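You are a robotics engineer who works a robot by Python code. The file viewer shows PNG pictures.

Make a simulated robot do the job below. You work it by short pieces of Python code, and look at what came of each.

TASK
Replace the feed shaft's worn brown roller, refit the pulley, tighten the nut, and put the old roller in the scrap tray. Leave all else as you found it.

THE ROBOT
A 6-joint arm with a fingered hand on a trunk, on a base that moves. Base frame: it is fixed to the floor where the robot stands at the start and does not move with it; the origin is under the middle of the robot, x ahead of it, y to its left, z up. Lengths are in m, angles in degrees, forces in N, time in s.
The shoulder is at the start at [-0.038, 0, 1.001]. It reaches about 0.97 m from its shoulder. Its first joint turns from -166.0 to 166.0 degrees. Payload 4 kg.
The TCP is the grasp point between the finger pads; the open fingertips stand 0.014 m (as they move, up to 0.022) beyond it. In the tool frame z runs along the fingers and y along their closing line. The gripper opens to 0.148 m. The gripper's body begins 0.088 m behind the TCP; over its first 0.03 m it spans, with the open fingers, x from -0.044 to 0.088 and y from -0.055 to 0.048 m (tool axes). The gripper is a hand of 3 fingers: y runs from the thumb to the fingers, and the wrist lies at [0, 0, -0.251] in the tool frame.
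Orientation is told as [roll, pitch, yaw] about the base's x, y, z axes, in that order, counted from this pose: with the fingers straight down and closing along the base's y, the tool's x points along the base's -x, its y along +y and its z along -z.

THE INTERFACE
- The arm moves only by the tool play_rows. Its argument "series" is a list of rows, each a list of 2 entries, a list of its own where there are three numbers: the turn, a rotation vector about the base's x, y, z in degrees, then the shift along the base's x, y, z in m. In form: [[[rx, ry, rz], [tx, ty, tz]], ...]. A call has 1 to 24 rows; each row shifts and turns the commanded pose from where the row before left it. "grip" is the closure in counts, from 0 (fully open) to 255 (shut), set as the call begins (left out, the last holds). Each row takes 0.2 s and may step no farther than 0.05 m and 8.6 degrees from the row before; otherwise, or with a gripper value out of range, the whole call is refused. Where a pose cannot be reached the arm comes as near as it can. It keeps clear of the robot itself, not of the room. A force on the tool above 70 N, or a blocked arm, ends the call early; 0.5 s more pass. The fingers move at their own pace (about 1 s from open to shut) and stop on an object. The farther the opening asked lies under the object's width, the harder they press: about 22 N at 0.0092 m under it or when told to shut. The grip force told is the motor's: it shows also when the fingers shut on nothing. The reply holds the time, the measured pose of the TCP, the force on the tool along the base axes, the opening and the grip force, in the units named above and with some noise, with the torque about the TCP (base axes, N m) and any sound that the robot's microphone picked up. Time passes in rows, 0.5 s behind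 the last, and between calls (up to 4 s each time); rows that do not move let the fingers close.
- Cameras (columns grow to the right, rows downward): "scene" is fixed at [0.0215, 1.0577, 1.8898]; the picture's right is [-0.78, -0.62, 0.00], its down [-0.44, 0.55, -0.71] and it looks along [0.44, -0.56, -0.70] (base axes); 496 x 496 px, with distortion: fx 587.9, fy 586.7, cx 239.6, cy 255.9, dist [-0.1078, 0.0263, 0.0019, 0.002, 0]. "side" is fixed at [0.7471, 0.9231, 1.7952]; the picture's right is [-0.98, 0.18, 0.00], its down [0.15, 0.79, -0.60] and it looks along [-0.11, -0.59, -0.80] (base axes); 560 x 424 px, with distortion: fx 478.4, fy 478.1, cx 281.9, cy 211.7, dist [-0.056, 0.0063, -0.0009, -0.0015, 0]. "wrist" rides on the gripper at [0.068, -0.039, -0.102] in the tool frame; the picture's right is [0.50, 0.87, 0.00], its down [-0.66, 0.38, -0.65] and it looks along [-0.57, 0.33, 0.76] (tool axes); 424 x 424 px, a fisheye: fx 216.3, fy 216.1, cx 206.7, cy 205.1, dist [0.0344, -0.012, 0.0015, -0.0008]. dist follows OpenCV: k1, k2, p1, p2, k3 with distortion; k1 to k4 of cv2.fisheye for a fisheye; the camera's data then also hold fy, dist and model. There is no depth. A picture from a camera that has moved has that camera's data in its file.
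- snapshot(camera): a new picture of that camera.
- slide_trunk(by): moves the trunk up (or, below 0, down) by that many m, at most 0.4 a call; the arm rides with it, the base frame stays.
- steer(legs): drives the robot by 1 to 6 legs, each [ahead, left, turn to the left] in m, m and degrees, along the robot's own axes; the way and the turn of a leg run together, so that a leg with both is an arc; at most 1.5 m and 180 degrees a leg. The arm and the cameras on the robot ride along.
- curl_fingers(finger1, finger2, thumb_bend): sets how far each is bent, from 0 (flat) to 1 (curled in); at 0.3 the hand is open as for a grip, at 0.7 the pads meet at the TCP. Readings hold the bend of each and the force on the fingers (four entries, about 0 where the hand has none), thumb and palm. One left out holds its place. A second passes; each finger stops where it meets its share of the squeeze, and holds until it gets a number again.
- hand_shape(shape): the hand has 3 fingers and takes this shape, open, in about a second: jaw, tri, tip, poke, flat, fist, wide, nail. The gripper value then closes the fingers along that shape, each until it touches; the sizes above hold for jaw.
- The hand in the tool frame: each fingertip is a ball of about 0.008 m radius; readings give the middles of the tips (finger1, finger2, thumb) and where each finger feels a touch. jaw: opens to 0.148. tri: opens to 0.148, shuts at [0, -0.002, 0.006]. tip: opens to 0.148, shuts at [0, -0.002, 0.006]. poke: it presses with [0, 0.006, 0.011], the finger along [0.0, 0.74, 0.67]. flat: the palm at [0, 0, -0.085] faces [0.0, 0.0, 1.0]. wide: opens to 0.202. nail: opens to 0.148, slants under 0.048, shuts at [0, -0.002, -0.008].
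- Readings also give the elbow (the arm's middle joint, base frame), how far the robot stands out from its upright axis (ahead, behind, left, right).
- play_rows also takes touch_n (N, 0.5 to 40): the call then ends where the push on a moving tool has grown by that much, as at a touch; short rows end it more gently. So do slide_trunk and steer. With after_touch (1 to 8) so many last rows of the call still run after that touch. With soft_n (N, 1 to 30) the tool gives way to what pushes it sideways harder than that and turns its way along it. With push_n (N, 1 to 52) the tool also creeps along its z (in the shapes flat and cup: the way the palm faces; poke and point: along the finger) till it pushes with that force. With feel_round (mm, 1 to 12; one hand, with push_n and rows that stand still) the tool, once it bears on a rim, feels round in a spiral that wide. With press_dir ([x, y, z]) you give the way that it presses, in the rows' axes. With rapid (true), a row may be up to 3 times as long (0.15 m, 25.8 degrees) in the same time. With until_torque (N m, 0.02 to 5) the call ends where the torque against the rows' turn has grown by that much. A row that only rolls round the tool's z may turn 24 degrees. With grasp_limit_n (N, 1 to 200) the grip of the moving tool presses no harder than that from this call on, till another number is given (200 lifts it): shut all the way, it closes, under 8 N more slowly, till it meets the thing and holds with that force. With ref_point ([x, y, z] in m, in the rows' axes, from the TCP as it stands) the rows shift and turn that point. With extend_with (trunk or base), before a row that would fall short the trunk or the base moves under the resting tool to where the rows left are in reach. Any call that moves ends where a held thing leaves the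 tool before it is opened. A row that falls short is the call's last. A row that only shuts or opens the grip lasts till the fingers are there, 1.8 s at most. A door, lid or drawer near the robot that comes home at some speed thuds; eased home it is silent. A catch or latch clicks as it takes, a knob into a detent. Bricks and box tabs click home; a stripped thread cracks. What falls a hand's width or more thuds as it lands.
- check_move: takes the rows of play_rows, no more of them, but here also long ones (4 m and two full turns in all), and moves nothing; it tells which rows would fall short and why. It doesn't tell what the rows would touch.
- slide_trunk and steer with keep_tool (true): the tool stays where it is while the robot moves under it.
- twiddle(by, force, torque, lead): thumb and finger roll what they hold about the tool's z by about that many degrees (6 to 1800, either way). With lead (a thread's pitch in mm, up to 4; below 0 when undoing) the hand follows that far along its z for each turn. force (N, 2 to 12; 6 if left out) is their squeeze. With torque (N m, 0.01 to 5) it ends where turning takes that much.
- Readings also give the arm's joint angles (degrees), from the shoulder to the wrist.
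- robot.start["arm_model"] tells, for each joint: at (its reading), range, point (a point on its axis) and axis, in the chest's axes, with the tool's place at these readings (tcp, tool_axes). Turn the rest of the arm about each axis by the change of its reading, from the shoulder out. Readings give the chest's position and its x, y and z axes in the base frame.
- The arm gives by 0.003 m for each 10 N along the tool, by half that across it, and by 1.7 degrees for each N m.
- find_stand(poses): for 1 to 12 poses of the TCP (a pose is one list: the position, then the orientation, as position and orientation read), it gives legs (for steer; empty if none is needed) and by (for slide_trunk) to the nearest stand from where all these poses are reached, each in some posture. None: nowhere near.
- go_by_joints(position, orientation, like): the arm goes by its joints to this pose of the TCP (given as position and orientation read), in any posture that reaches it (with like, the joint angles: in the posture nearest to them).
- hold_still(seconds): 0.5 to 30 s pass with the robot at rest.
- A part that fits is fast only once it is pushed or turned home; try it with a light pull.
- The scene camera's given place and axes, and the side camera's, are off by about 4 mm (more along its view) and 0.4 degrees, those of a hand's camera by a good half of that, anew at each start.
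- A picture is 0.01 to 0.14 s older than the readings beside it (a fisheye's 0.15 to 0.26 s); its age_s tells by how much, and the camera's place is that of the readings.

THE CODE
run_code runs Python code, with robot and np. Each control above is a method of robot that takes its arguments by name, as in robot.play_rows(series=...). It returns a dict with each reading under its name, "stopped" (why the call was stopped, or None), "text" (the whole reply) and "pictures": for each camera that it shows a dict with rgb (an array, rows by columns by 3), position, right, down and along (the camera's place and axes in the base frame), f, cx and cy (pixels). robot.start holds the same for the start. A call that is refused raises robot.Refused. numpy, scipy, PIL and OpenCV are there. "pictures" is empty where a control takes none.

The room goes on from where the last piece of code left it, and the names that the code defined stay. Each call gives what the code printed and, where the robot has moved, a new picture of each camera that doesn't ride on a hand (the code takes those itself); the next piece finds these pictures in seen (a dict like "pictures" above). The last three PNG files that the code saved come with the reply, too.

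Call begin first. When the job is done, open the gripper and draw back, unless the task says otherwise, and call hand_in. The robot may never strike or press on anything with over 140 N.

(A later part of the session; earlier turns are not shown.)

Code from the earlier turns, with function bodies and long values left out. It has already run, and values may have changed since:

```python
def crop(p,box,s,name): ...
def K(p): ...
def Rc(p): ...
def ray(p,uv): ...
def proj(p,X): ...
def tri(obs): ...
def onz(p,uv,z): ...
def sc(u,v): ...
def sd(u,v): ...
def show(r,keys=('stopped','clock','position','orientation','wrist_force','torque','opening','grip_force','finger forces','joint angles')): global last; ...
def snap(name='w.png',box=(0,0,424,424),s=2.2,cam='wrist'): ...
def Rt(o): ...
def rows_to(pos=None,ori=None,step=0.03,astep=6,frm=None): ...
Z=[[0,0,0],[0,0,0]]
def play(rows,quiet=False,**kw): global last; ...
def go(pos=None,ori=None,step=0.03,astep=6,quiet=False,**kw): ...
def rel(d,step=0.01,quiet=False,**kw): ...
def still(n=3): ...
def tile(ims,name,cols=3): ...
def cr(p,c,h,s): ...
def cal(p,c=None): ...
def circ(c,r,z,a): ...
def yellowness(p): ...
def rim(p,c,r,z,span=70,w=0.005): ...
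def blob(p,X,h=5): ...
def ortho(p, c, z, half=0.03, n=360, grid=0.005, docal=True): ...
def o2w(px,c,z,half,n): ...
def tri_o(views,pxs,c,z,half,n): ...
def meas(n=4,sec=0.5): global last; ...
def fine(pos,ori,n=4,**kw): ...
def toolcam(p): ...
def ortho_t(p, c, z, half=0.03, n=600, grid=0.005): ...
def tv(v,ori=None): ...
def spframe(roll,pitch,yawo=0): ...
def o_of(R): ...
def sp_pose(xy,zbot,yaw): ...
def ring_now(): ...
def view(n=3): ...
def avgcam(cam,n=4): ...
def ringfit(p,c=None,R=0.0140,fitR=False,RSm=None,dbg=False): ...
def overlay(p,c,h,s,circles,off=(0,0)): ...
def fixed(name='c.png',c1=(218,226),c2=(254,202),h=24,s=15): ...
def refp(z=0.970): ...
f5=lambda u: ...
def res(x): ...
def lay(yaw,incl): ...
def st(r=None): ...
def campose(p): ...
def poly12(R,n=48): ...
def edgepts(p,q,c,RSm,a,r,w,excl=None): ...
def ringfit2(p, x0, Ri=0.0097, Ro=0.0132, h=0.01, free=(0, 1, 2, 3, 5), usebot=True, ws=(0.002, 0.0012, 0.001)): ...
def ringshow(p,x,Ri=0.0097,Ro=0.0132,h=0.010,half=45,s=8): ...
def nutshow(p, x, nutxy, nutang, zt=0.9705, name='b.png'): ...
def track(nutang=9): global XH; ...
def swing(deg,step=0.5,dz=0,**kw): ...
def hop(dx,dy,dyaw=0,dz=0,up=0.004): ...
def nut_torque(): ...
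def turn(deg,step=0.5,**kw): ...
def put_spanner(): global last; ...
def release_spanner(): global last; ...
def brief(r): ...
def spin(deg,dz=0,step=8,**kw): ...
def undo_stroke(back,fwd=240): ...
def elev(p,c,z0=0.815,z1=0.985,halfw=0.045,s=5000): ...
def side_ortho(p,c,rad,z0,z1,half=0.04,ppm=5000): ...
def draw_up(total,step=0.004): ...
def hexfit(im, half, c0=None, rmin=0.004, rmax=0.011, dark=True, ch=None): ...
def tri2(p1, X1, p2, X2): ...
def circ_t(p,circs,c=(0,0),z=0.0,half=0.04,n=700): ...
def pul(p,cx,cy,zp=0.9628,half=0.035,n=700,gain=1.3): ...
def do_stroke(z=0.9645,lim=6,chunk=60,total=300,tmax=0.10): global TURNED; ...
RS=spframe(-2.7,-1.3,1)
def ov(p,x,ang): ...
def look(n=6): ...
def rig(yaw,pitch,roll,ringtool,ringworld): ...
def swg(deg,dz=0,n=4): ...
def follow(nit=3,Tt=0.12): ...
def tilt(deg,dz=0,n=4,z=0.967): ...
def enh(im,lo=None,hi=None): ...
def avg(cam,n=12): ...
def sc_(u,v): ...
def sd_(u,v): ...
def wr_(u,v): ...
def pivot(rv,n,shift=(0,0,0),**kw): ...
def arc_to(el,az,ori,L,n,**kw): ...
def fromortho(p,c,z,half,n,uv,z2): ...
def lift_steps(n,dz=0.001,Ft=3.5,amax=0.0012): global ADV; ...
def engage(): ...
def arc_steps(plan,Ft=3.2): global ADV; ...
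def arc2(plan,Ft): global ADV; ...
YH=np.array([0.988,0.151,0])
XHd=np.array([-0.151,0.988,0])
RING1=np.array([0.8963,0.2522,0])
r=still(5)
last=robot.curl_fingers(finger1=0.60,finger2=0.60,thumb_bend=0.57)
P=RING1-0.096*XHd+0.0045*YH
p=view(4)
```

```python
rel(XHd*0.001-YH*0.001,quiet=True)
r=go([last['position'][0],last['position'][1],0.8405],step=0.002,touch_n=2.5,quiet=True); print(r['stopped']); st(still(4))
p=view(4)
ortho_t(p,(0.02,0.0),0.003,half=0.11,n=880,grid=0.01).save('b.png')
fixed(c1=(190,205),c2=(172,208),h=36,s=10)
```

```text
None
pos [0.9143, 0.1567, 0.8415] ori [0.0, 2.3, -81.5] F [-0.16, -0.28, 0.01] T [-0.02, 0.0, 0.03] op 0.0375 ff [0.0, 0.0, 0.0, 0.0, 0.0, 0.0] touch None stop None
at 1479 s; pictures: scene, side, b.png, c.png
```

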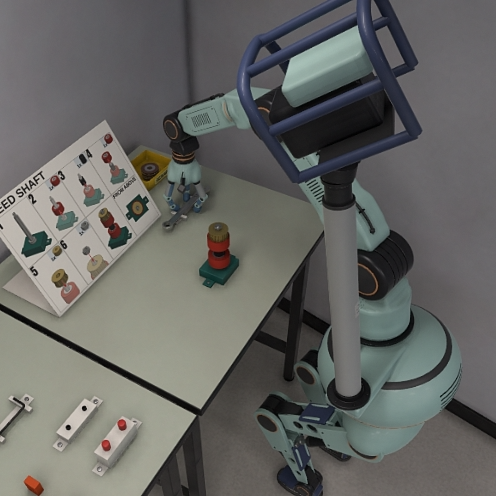

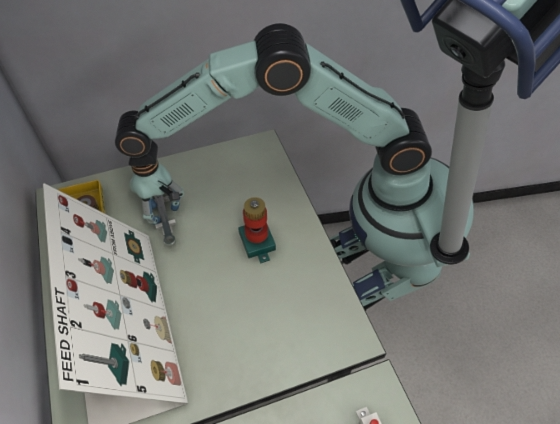

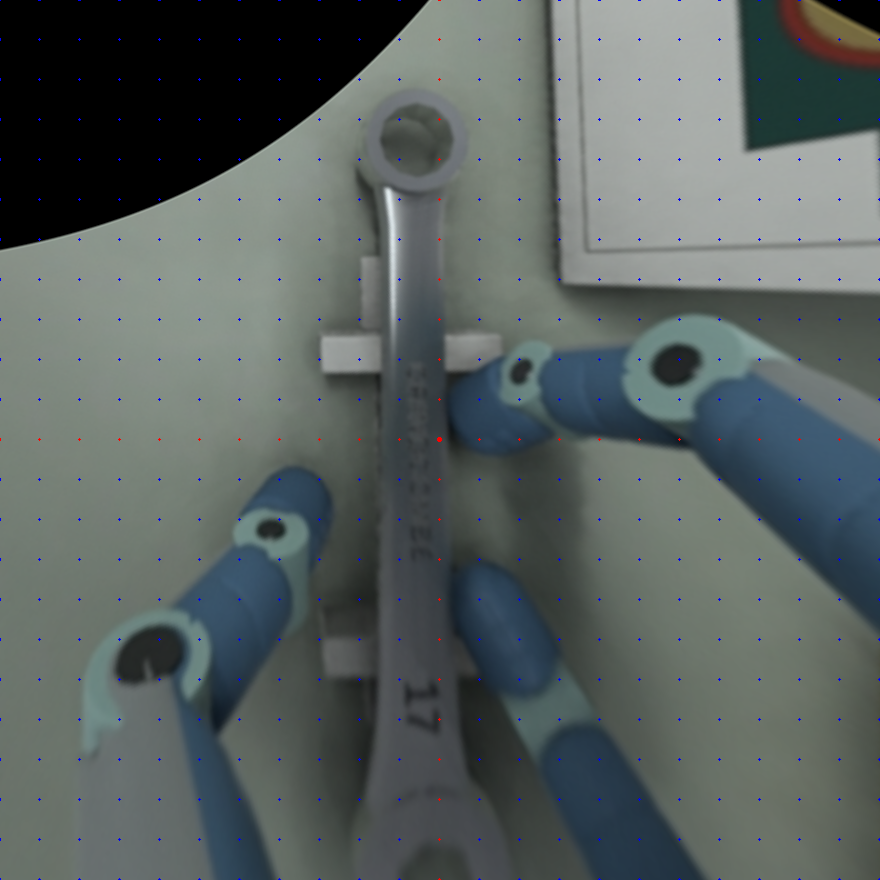

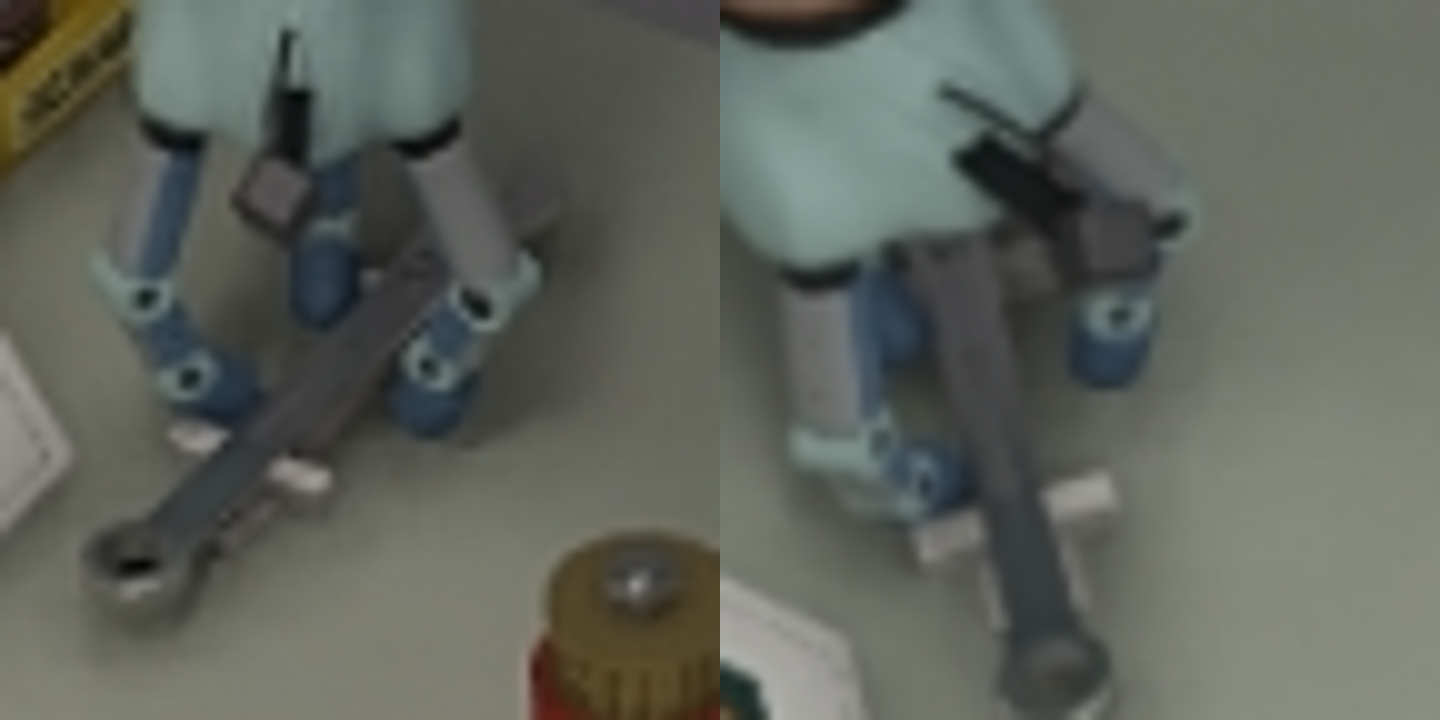

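```python
rel(np.array([0,0,-0.0008])-YH*0.001,quiet=True,touch_n=3); st(still(4))
for tb in (0.62,0.65,0.68):
    last=robot.curl_fingers(thumb_bend=tb); r=still(3); st(); print(r['fingertips'],r['bend'])
p=view(4)
ortho_t(p,(0.02,0.0),0.003,half=0.11,n=880,grid=0.01).save('b.png')
```

```text
pos [0.913, 0.1571, 0.8402] ori [0.0, 2.3, -81.5] F [-0.14, -0.23, -0.03] T [-0.03, 0.0, -0.04] op 0.0375 ff [0.0, 0.0, 0.0, 0.1, 0.0, 0.0] touch None stop None
pos [0.9129, 0.1571, 0.8402] ori [0.0, 2.3, -81.5] F [-0.29, 0.06, 0.19] T [0.0, 0.0, -0.01] op 0.0279 ff [0.0, 0.1, 0.1, 0.0, 0.0, 0.0] touch None stop None
[[0.0232, 0.0128, 0.006], [-0.023, 0.0125, 0.0058], [-0.0001, -0.023, 0.0055]] [0.6, 0.6, 0.62]
pos [0.913, 0.1571, 0.84] ori [0.0, 2.3, -81.5] F [0.51, -0.13, 0.26] T [0.01, 0.0, 0.0] op 0.0235 ff [1.8, 2.1, 0.1, 0.0, 3.7, 0.0] touch [[0.0223, 0.005, 0.0061], [-0.0224, 0.0063, 0.005], [0.0, -0.0116, 0.0062]] stop None
[[0.0228, 0.0122, 0.0056], [-0.0228, 0.0121, 0.0055], [-0.0006, -0.0176, 0.0062]] [0.6, 0.6, 0.64]
pos [0.913, 0.1571, 0.8402] ori [0.0, 2.3, -81.5] F [0.1, 0.1, -0.08] T [-0.01, 0.01, 0.02] op 0.0222 ff [0.0, 0.2, 0.0, 0.0, 0.6, 0.0] touch [None, None, [0.0004, -0.0131, -0.0016]] stop None
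[[0.0235, 0.0107, 0.0066], [-0.0242, 0.0103, 0.006], [0.0006, -0.0171, 0.0062]] [0.6, 0.6, 0.65]
at 1486 s; pictures: scene, side, b.png
```

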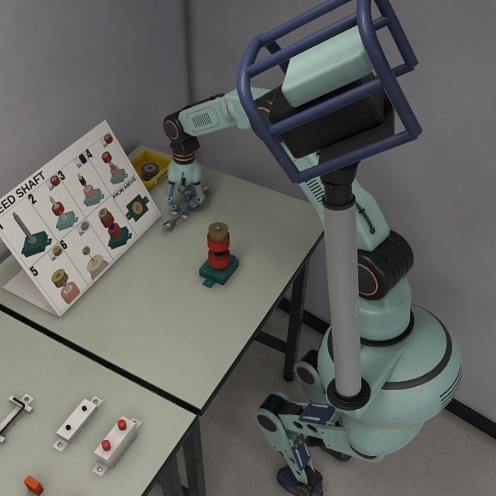

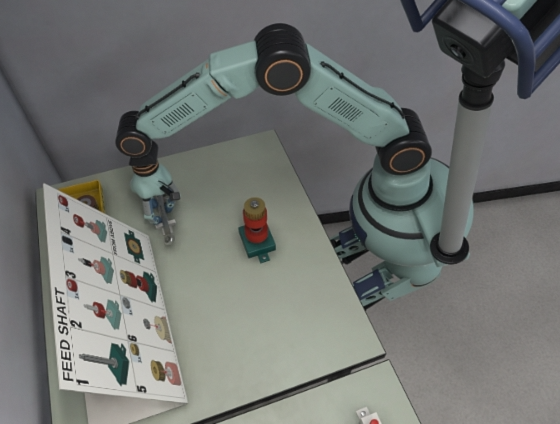

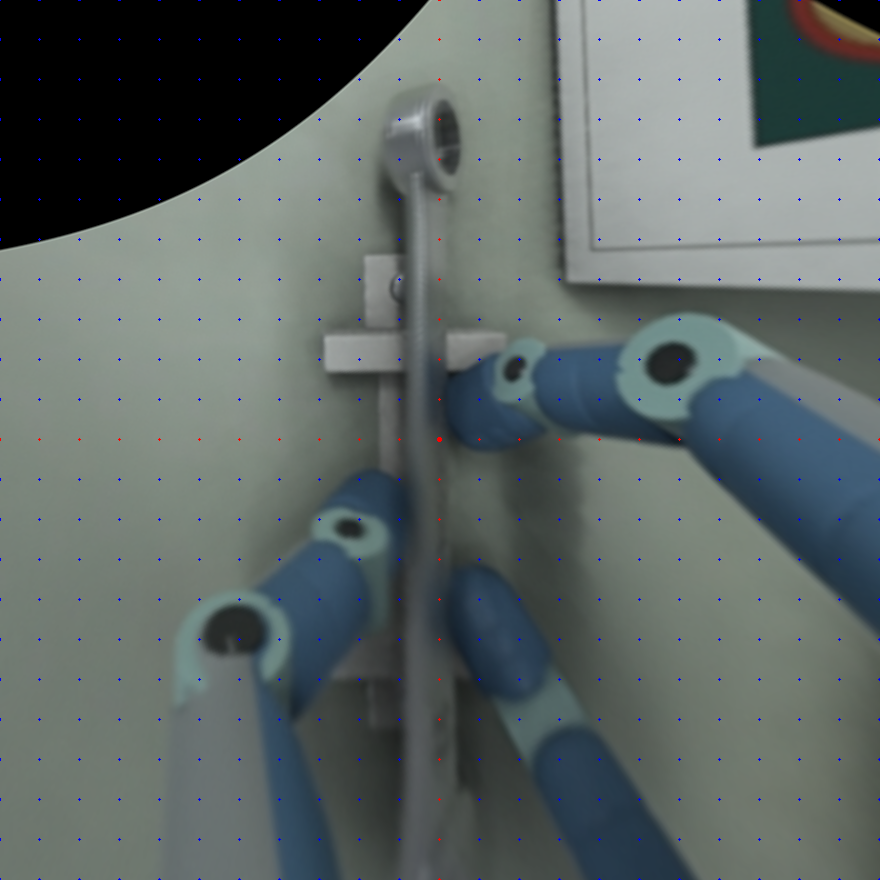

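```python
for tb in (0.63,0.61,0.59,0.57):
    last=robot.curl_fingers(thumb_bend=tb); r=still(3); st(); print(r['fingertips'],r['bend'])
p=view(4)
ortho_t(p,(0.02,0.0),0.003,half=0.11,n=880,grid=0.01).save('b.png')
```

```text
pos [0.9129, 0.1571, 0.8402] ori [0.0, 2.3, -81.5] F [0.37, 0.41, 0.1] T [0.0, 0.04, -0.02] op 0.0264 ff [0.0, 0.0, 0.0, 0.1, 0.1, 0.0] touch None stop None
[[0.0228, 0.0139, 0.0063], [-0.0234, 0.0139, 0.0059], [0.0002, -0.0215, 0.006]] [0.6, 0.6, 0.63]
pos [0.913, 0.1571, 0.8402] ori [0.0, 2.3, -81.5] F [-0.19, -0.1, 0.24] T [0.02, 0.03, -0.02] op 0.03 ff [0.0, 0.0, 0.0, 0.0, 0.0, 0.0] touch None stop None
[[0.0228, 0.0139, 0.0063], [-0.0234, 0.0139, 0.0059], [-0.0005, -0.0244, 0.0062]] [0.6, 0.6, 0.61]
pos [0.913, 0.1571, 0.8402] ori [0.0, 2.3, -81.5] F [0.06, 0.03, -0.02] T [0.05, -0.01, -0.02] op 0.0321 ff [0.0, 0.0, 0.0, 0.1, 0.0, 0.0] touch None stop None
[[0.0228, 0.0139, 0.0063], [-0.0234, 0.0139, 0.0059], [-0.0011, -0.028, 0.0053]] [0.6, 0.6, 0.6]
pos [0.913, 0.1571, 0.8402] ori [0.0, 2.3, -81.5] F [0.07, -0.14, 0.18] T [0.02, 0.0, -0.01] op 0.0378 ff [0.0, 0.0, 0.0, 0.0, 0.0, 0.1] touch None stop None
[[0.0228, 0.0139, 0.0063], [-0.0234, 0.0139, 0.0059], [-0.0004, -0.0342, 0.0063]] [0.6, 0.6, 0.57]
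at 1493 s; pictures: scene, side, b.png
```

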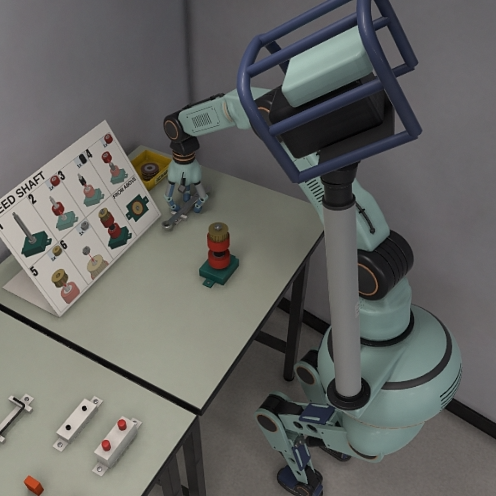

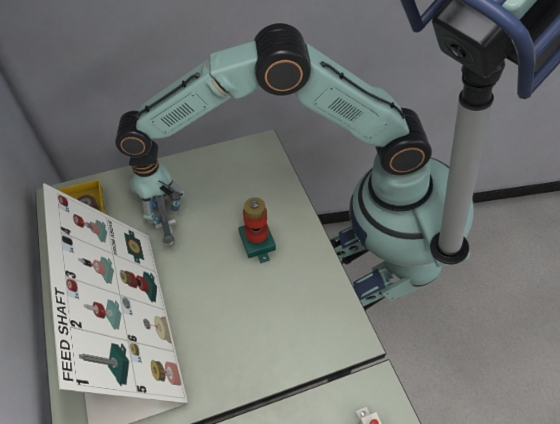

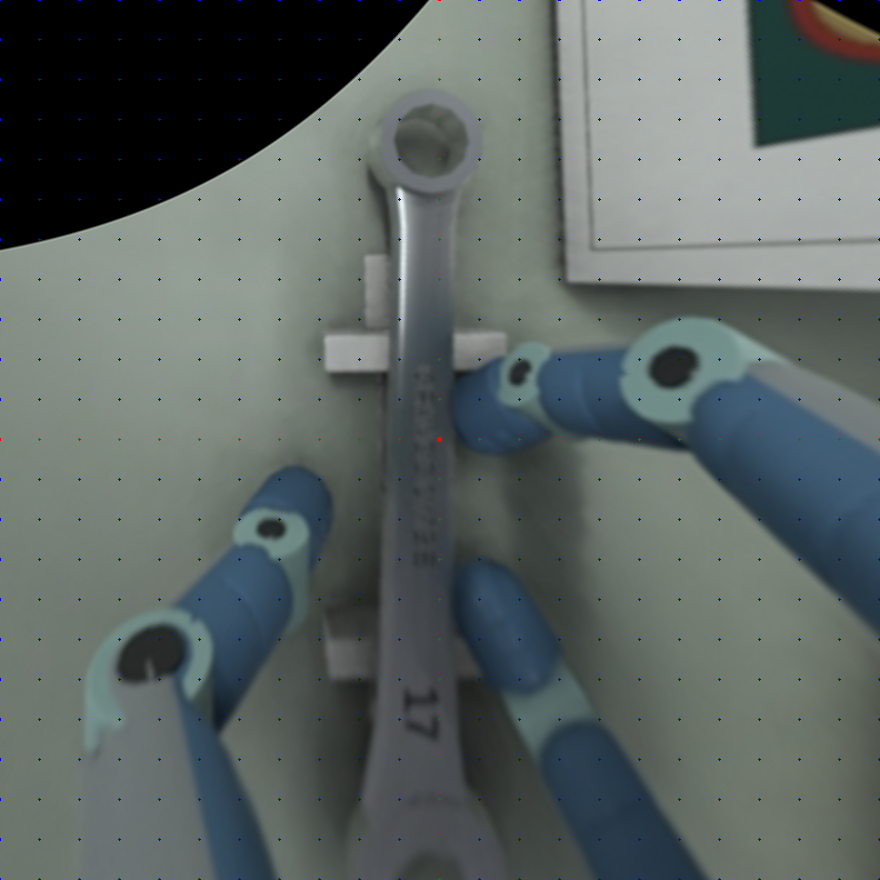

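```python
P=np.array(last['position'])
go(P+YH*0.0015+[0,0,0.0],[-2,1.6,-81.0],step=0.001,astep=1,quiet=True,touch_n=3); st(still(4))
def fitring(x0,n=4):
    p=view(n); x,ne,e=ringfit2(p,x0,free=(0,1,2,3,4,5)); print('ring',np.round(x[:3],4),np.round(x[3:],1),ne,e); return p,x
p,x=fitring([0.096,-0.004,0.005,2,-1.6,0]); ims=[ringshow(p,x)]
for tb in (0.62,0.645):
    last=robot.curl_fingers(thumb_bend=tb); r=still(3); st(); print(r['fingertips'],r['bend'])
p,x=fitring([0.096,-0.003,0.005,2,-1.6,0]); ims.append(ringshow(p,x))
tile(ims,'a.png',2)
ortho_t(p,(0.02,0.0),0.003,half=0.11,n=880,grid=0.01).save('b.png')
```

```text
pos [0.916, 0.1583, 0.8404] ori [-1.9, 1.3, -81.2] F [0.07, -0.14, -0.17] T [0.03, 0.0, 0.02] op 0.0378 ff [0.0, 0.0, 0.0, 0.0, 0.0, 0.0] touch None stop None
code21:3: RuntimeWarning: invalid value encountered in sqrt
  a=np.array([np.sin(np.radians(pitch)),np.sin(np.radians(roll)),0]); a[2]=np.sqrt(1-a@a)
ring [ 0.0943 -0.0027  0.0025] [ -1.9  -2.6 -35.3] [48, 17, 14] 0.7
pos [0.916, 0.1583, 0.8404] ori [-1.9, 1.3, -81.2] F [0.07, -0.12, -0.02] T [0.03, 0.01, 0.02] op 0.0279 ff [0.1, 0.0, 0.0, 0.0, 0.0, 0.0] touch None stop None
[[0.0228, 0.0139, 0.0063], [-0.0234, 0.0139, 0.0059], [0.0001, -0.0232, 0.0061]] [0.6, 0.6, 0.63]
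{'stopped': 'stopped in row 3: the held thing left the tool; the commanded pose is now the measured one', 'clock': 1498.7, 'position': [0.9161, 0.1584, 0.8403], 'orientation': [-1.9, 1.3, -81.2], 'wrist_force': [0.3, 0.1, 0.8], 'torque': [-0.06, 0.0, 0.0], 'opening': 0.024, 'grip_force': 1.3, 'finger forces': [0.3, 0.9, 0.0, 0.0, 1.0, 0.0], 'joint angles': [3.5, 32.6, 0.0, 78.7, 1.8, 59.6, -13.3]}
pos [0.9161, 0.1584, 0.8403] ori [-1.9, 1.3, -81.2] F [-0.19, -0.1, 0.24] T [-0.06, 0.0, 0.0] op 0.024 ff [0.3, 0.9, 0.0, 0.0, 1.0, 0.0] touch [None, [-0.0226, 0.0066, 0.0054], [-0.0001, -0.0115, 0.0045]] stop stopped in row 3: the held thing left the tool; the commanded pose is now the measured one
[[0.023, 0.0135, 0.0058], [-0.0237, 0.0138, 0.006], [-0.0003, -0.0176, 0.0047]] [0.6, 0.6, 0.63]
ring [ 0.0943 -0.0032  0.0024] [-2.4 -3.  -5. ] [48, 21, 16] 0.61
at 1499 s; pictures: scene, side, a.png, b.png
```

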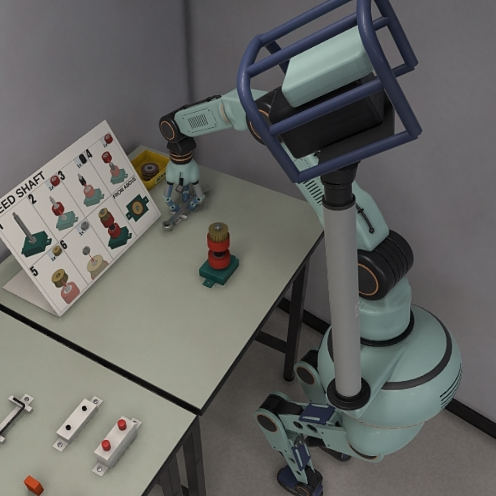

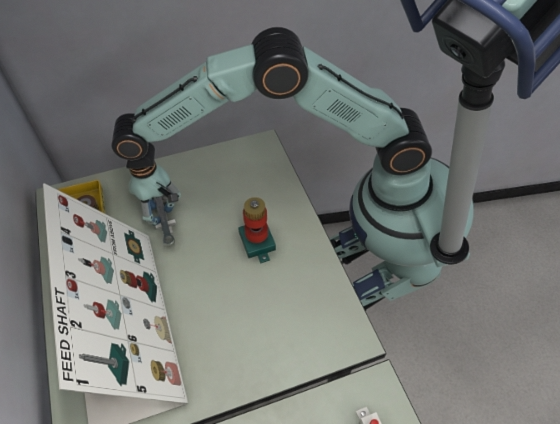

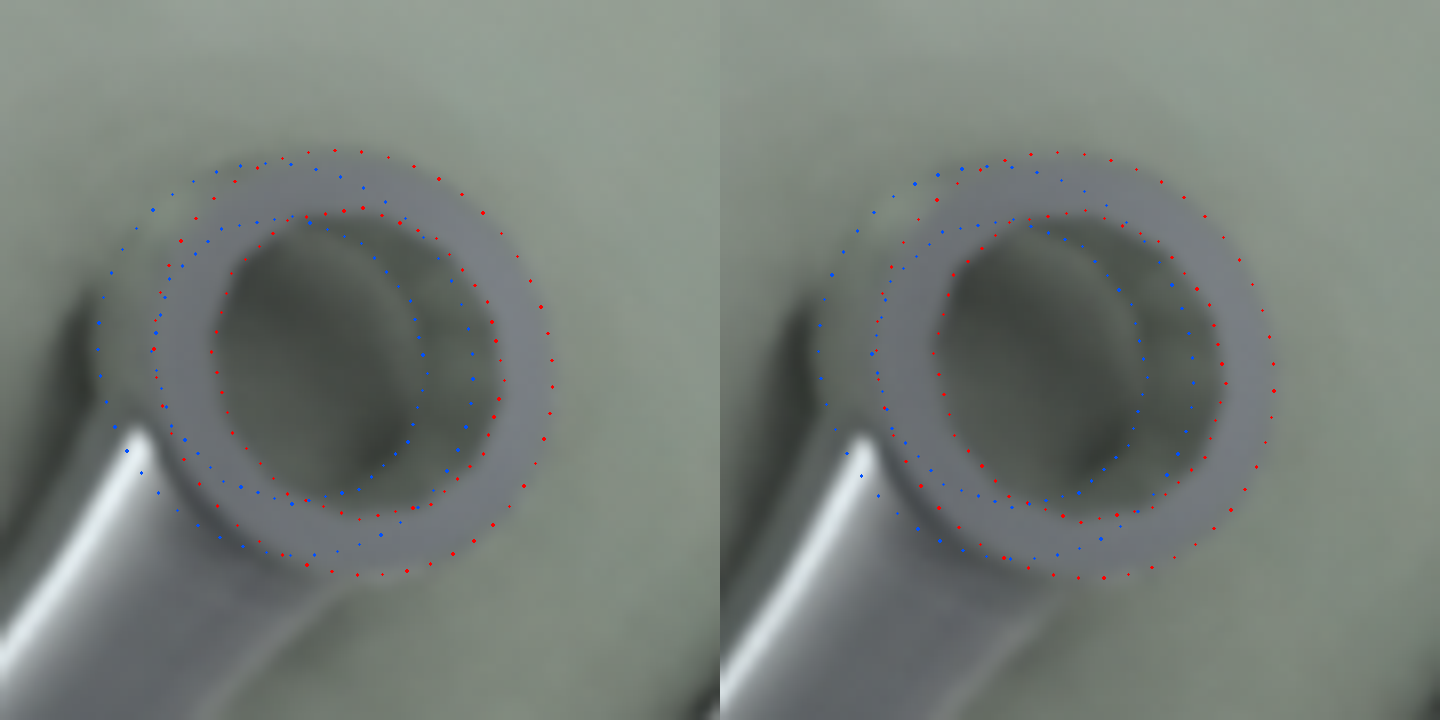

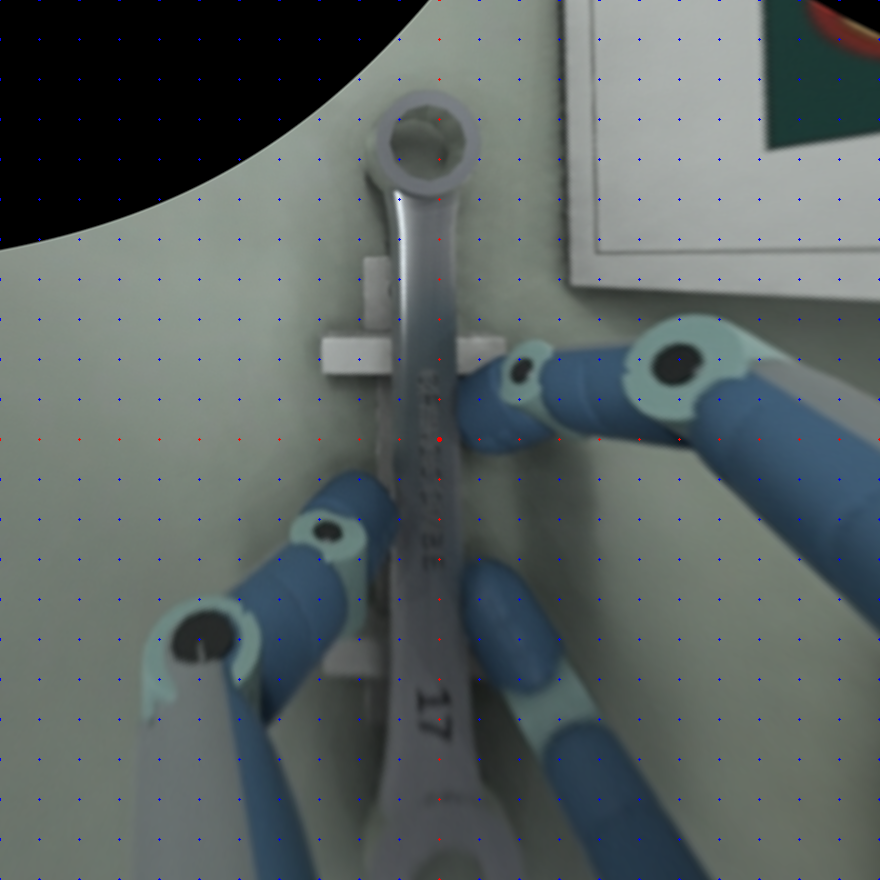

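```python
def fitring(x0,n=4,free=(0,1,2,3)):
    p=view(n); x,ne,e=ringfit2(p,x0,free=free); print('ring',np.round(x[:3],4),np.round(x[3:],1),ne,e); return p,x
x=np.array([0.0943,-0.003,0.0025,-2,-1.5,0]); ims=[]
p,x=fitring(x)
for tb in (0.655,0.665):
    last=robot.curl_fingers(thumb_bend=tb); r=still(3); st(); print(r['fingertips'],r['bend'])
    p,x=fitring(x); ims.append(ringshow(p,x))
    if abs(x[3])>7: break
tile(ims,'a.png',2)
ortho_t(p,(0.02,0.0),0.003,half=0.11,n=880,grid=0.01).save('b.png')
```

```text
ring [ 0.0944 -0.003   0.0029] [-2.4 -1.5  0. ] [48, 21, 15] 0.62
pos [0.9161, 0.1584, 0.8405] ori [-1.8, 1.3, -81.3] F [0.13, 0.87, 0.35] T [-0.02, -0.01, 0.0] op 0.0235 ff [1.7, 2.9, 0.0, 0.0, 3.1, 0.1] touch [[0.021, 0.0077, 0.0059], [-0.0308, 0.0102, 0.0059], [-0.0005, -0.0111, 0.0079]] stop None
[[0.0216, 0.0145, 0.0049], [-0.027, 0.0116, 0.0039], [0.0009, -0.0166, 0.0079]] [0.6, 0.59, 0.67]
ring [ 0.0915 -0.0036 -0.0027] [-10.9  -1.5   0. ] [30, 10, 7] 1.41
at 1501 s; pictures: scene, side, a.png, b.png
```

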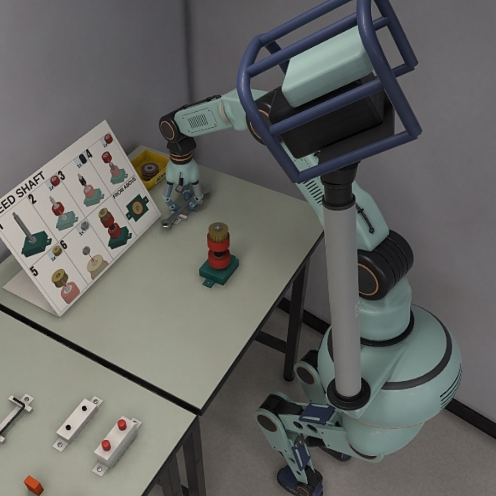

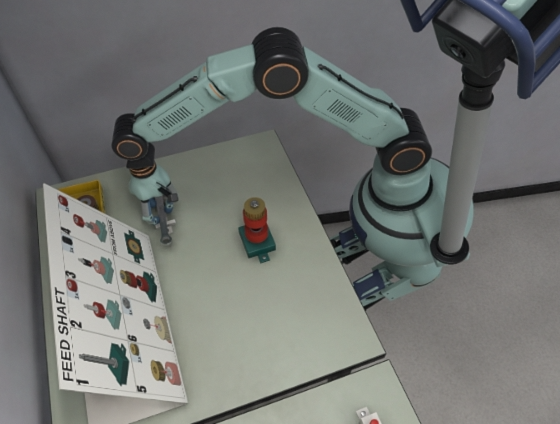

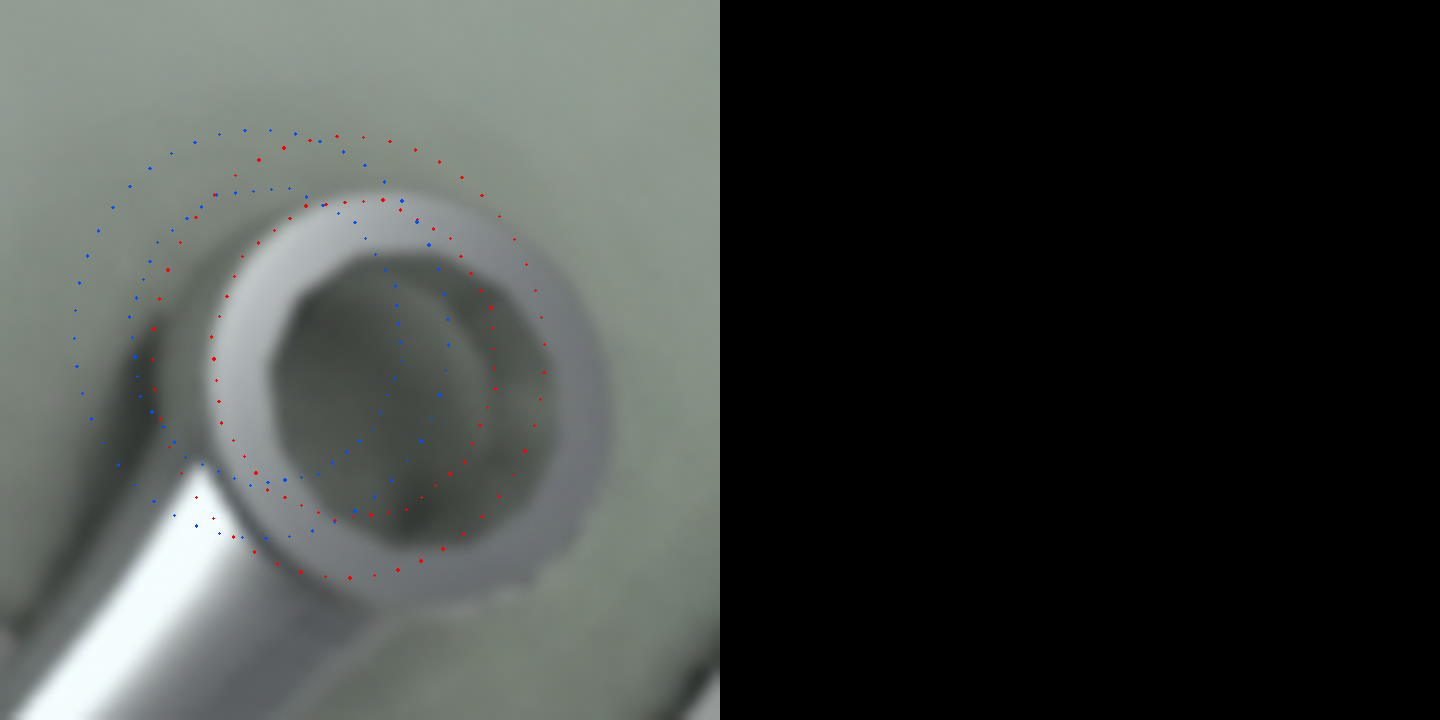

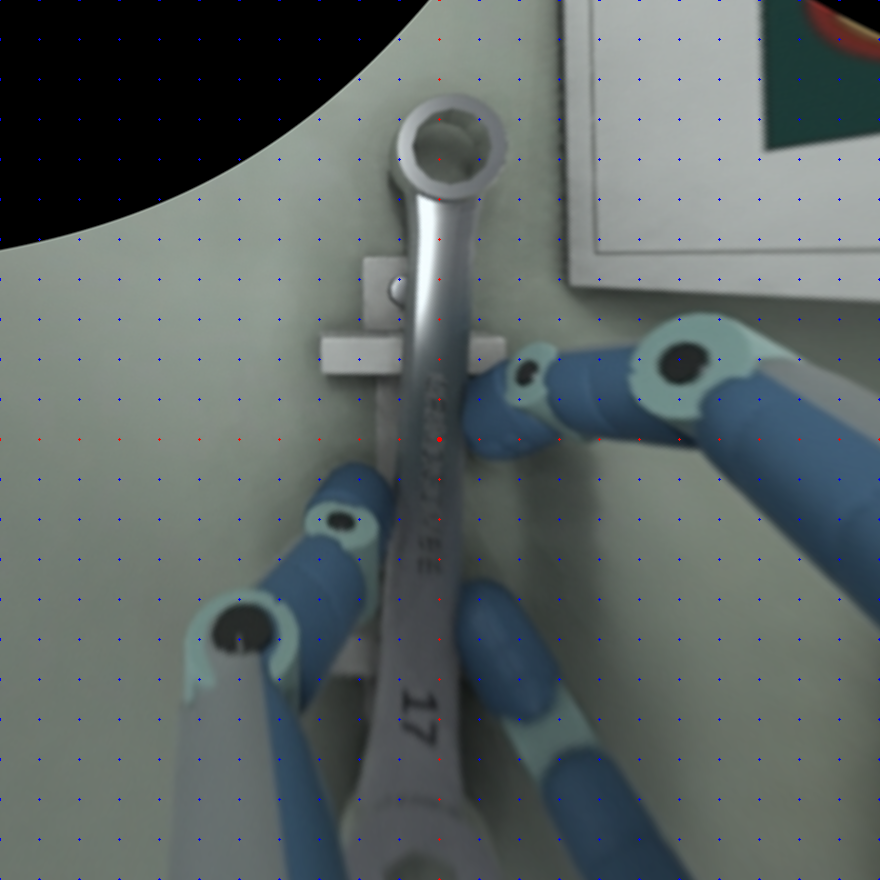

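```python
for tb in (0.63,0.60,0.57):
    last=robot.curl_fingers(thumb_bend=tb); r=still(3); st(); print(r['fingertips'],r['bend'])
rel(tv([0,0.003,0]),quiet=True,touch_n=3)
rel([0,0,0.02],step=0.003,quiet=True); st(still(3))
p=view(4)
ortho(p,[0.905,0.17],0.838,0.11,880,0.01).save('a.png')
print(last['text'])
```

```text
pos [0.916, 0.1583, 0.8404] ori [-1.9, 1.3, -81.3] F [-0.47, 0.09, 0.26] T [-0.01, 0.02, 0.0] op 0.0258 ff [0.1, 0.1, 0.0, 0.0, 0.3, 0.0] touch [None, None, [0.0002, -0.0134, 0.0053]] stop None
[[0.0231, 0.0131, 0.0056], [-0.0229, 0.014, 0.0063], [-0.0003, -0.0209, 0.0056]] [0.6, 0.6, 0.63]
pos [0.916, 0.1583, 0.8404] ori [-1.9, 1.3, -81.3] F [0.11, -0.27, 0.09] T [0.0, 0.03, 0.03] op 0.0306 ff [0.1, 0.1, 0.0, 0.1, 0.0, 0.0] touch None stop None
[[0.0231, 0.0131, 0.0056], [-0.0229, 0.014, 0.0063], [-0.0003, -0.0271, 0.0058]] [0.6, 0.6, 0.6]
pos [0.916, 0.1583, 0.8404] ori [-1.9, 1.3, -81.3] F [0.24, 0.06, 0.05] T [0.03, -0.02, 0.02] op 0.0365 ff [0.0, 0.1, 0.0, 0.0, 0.0, 0.1] touch None stop None
[[0.0231, 0.0131, 0.0056], [-0.0229, 0.014, 0.0063], [-0.0007, -0.0334, 0.0057]] [0.6, 0.6, 0.56]
pos [0.917, 0.16, 0.8597] ori [-1.9, 1.3, -81.3] F [-0.4, -0.22, 0.13] T [0.02, -0.01, 0.03] op 0.0365 ff [0.1, 0.0, 0.0, 0.0, 0.0, 0.0] touch None stop None
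clock: 1508.8
position: [0.917, 0.16, 0.8597]
orientation: [-1.9, 1.3, -81.3]
wrist_force: [0.6, 0.8, 0.2]
mean force: [-0.4, -0.22, 0.13]
torque: [0.02, -0.01, 0.03]
opening: 0.0365
grip_force: 0.2
shape: fingers
bend: [0.6, 0.6, 0.56]
finger forces: [0.1, 0.0, 0.0, 0.0, 0.0, 0.0]
fingertips: [[0.0231, 0.0131, 0.0056], [-0.0229, 0.014, 0.0063], [-0.0007, -0.0334, 0.0057]]
joint angles: [3.5, 31.5, 0.0, 77.1, 1.7, 62.2, -13.1]
elbow: [0.6111, 0.1757, 1.2493]
joints allow a turn about the tool's z of: [180.0, -160.0]
trunk travel left (down, up): [-0.15, 0.167]
robot x, y, heading: [0.3657, 0.1922, -0.0]
stands out: [0.608, 0.316, 0.373, 0.26]
chest position: [0.2976, 0.1894, 1.006]
chest axes: [[0.9806, -0.0009, -0.196], [0.001, 1.0, 0.0], [0.196, -0.0002, 0.9806]]
at 1509 s; pictures: scene, side, a.png
```

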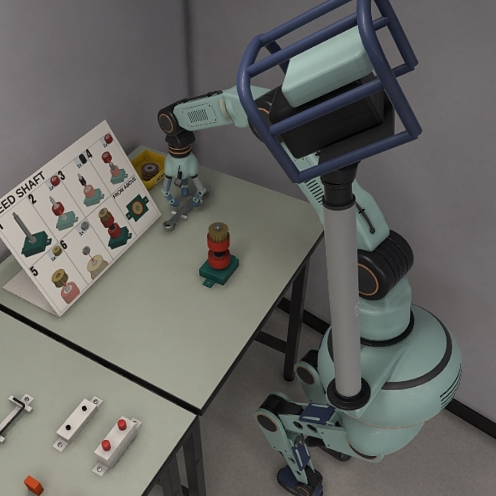

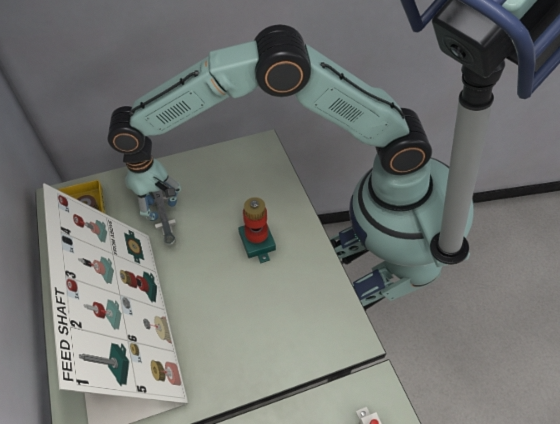

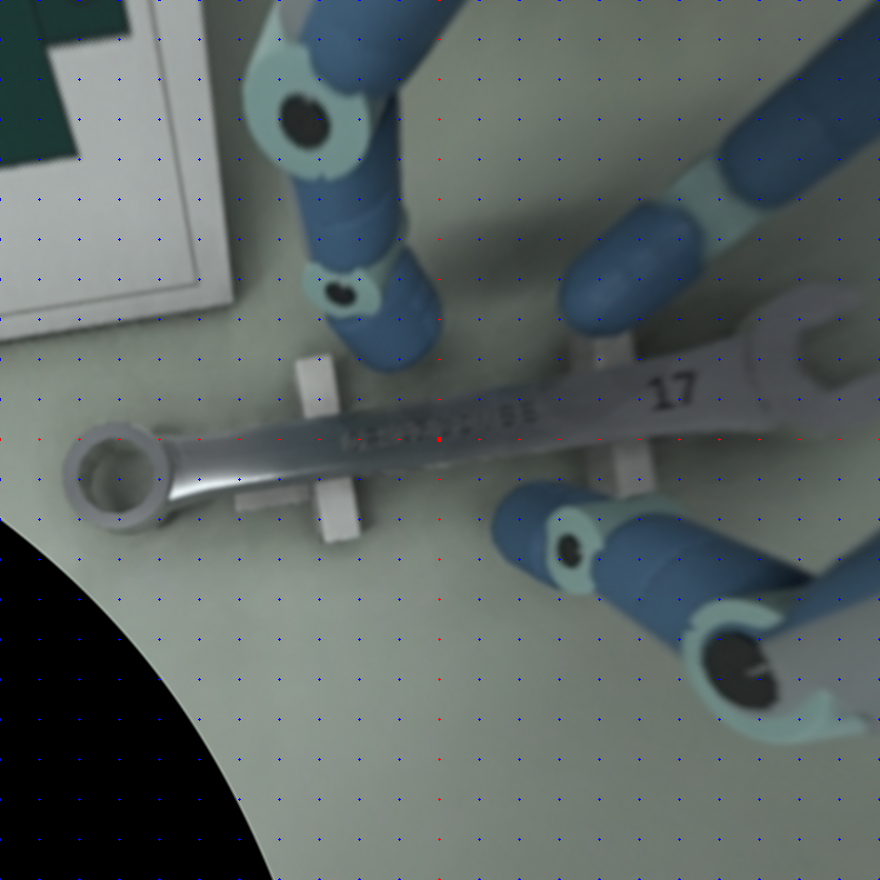

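```python
last=robot.curl_fingers(finger1=0.55,finger2=0.55,thumb_bend=0.55); still(3)
last=robot.curl_fingers(finger1=0.60,finger2=0.60,thumb_bend=0.57); r=still(4); print(r['fingertips'])
RING1=np.array([0.8962,0.2508,0])
P=RING1-0.0925*XHd+0.0045*YH; print(P)
go([P[0],P[1],0.85],[0,2,-81.4],step=0.004,astep=1,quiet=True); st(still(3))
r=go([P[0],P[1],0.8408],[0,2,-81.4],step=0.002,touch_n=2.5,quiet=True); print(r['stopped']); st(still(4))
p,x=fitring([0.092,-0.004,0.004,-2,-2,0])
ortho_t(p,(0.02,0.0),0.003,half=0.11,n=880,grid=0.01).save('b.png')
ringshow(p,x).save('a.png')
```

```text
[[0.0229, 0.0129, 0.0062], [-0.0229, 0.0133, 0.0058], [0.0002, -0.0336, 0.0065]]
[0.9146 0.1601 0.    ]
pos [0.9157, 0.1588, 0.8508] ori [0.0, 1.8, -81.2] F [-0.26, -0.17, -0.26] T [-0.02, -0.01, -0.02] op 0.0371 ff [0.1, 0.0, 0.1, 0.0, 0.1, 0.0] touch None stop None
None
pos [0.9142, 0.1602, 0.8411] ori [-0.2, 2.2, -81.1] F [-0.15, -0.09, 0.08] T [0.01, -0.04, 0.01] op 0.0371 ff [0.0, 0.0, 0.0, 0.0, 0.0, 0.1] touch None stop None
ring [ 0.0925 -0.0048  0.0051] [-2.8 -2.   0. ] [48, 21, 15] 0.63
at 1517 s; pictures: scene, side, b.png, a.png
```

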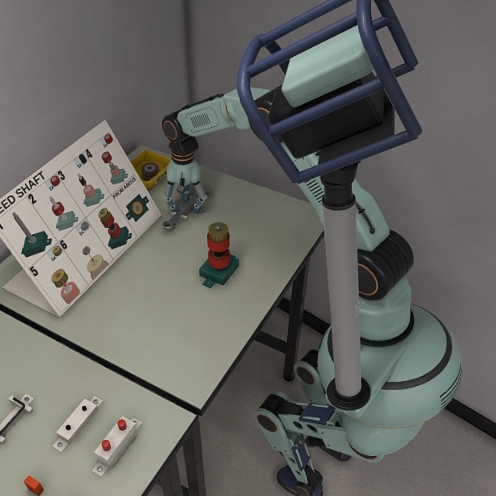

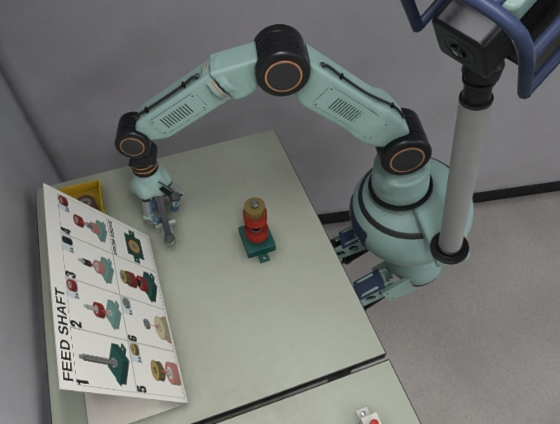

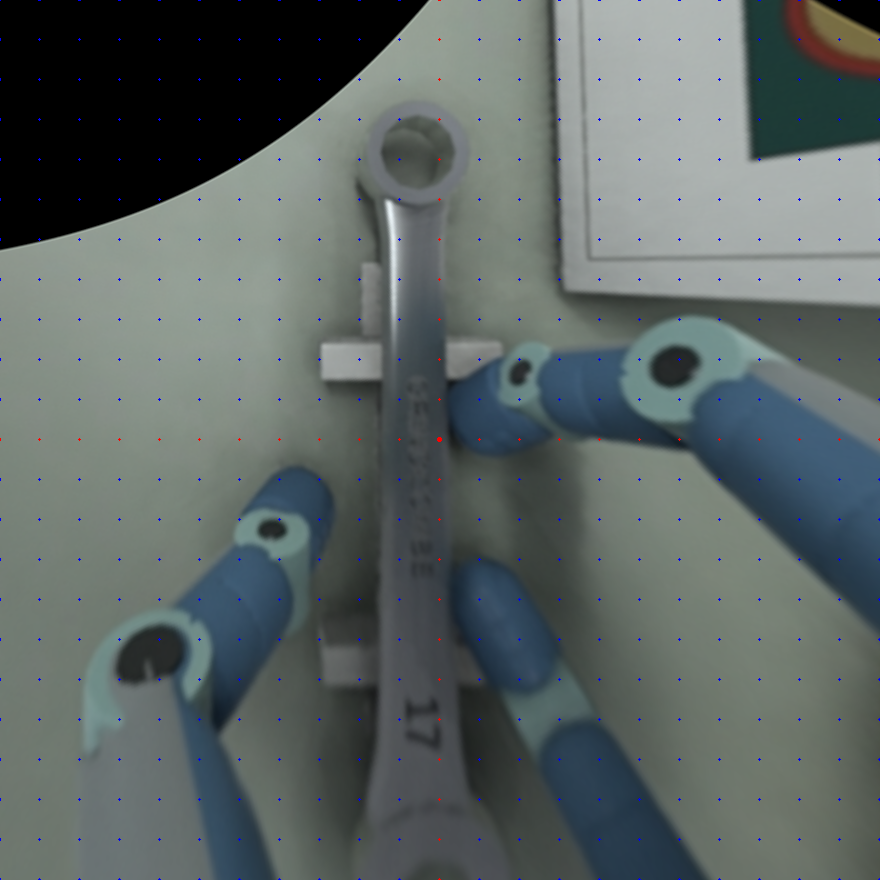

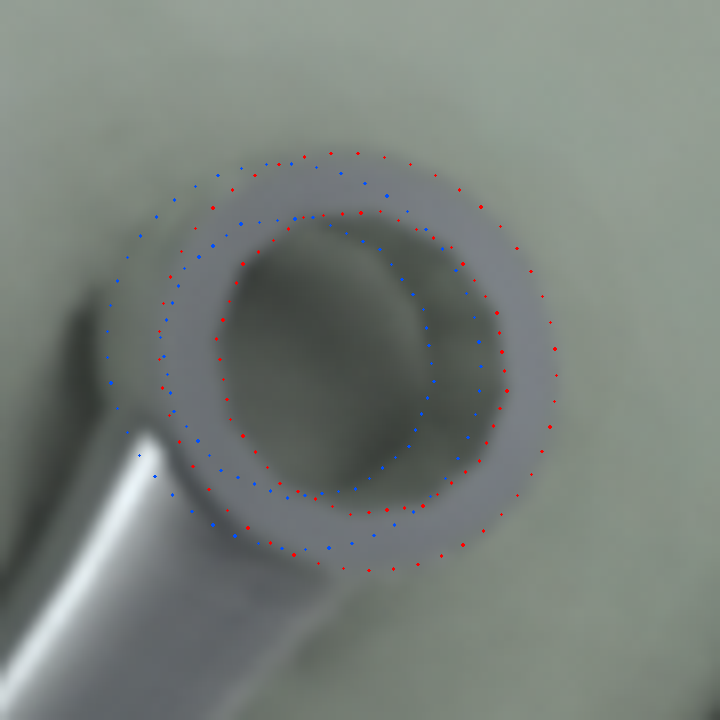

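```python
rel(tv([0,-0.001,0]),quiet=True,touch_n=3); st(still(3))
last=robot.curl_fingers(thumb_bend=0.62); st(); print(last['fingertips'],last['bend'])
last=robot.curl_fingers(thumb_bend=0.68); st(); print(last['fingertips'],last['bend'])
r=still(5); st(); print(r['fingertips'],r['bend'])
p=view(4)
ortho_t(p,(0.02,0.0),0.003,half=0.11,n=880,grid=0.01).save('b.png')
```

```text
pos [0.9124, 0.1595, 0.8397] ori [-0.2, 2.2, -81.1] F [-0.21, 0.27, -0.17] T [0.01, -0.02, 0.0] op 0.0371 ff [0.0, 0.1, 0.0, 0.0, 0.0, 0.0] touch None stop None
pos [0.9124, 0.1595, 0.8397] ori [-0.2, 2.2, -81.1] F [-0.02, 0.03, -0.09] T [-0.01, -0.01, 0.0] op 0.0275 ff [0.0, 0.0, 0.0, 0.1, 0.0, 0.1] touch None stop None
[[0.0229, 0.0129, 0.0062], [-0.0229, 0.0133, 0.0058], [-0.0002, -0.0232, 0.0061]] [0.6, 0.6, 0.62]
pos [0.9129, 0.1601, 0.8393] ori [-0.3, 2.2, -81.1] F [-0.22, 0.1, 0.36] T [0.06, -0.01, -0.03] op 0.0218 ff [7.3, 7.1, 0.0, 0.1, 14.4, 0.0] touch [[0.0235, 0.01, 0.006], [-0.0237, 0.0091, 0.0048], [-0.0002, -0.0085, 0.0063]] stop None
[[0.0221, 0.015, 0.0057], [-0.0239, 0.0151, 0.0043], [-0.0003, -0.0125, 0.0064]] [0.6, 0.59, 0.67]
pos [0.9129, 0.1601, 0.8394] ori [-0.3, 2.2, -81.1] F [0.13, -0.26, -0.24] T [0.03, 0.04, 0.01] op 0.0218 ff [7.5, 7.2, 0.0, 0.2, 14.5, 0.1] touch [[0.023, 0.0087, 0.006], [-0.0235, 0.0089, 0.0054], [0.0, -0.0089, 0.0063]] stop None
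[[0.0221, 0.015, 0.0057], [-0.0239, 0.0151, 0.0043], [0.0005, -0.0149, 0.0069]] [0.6, 0.6, 0.67]
at 1521 s; pictures: scene, side, b.png
```

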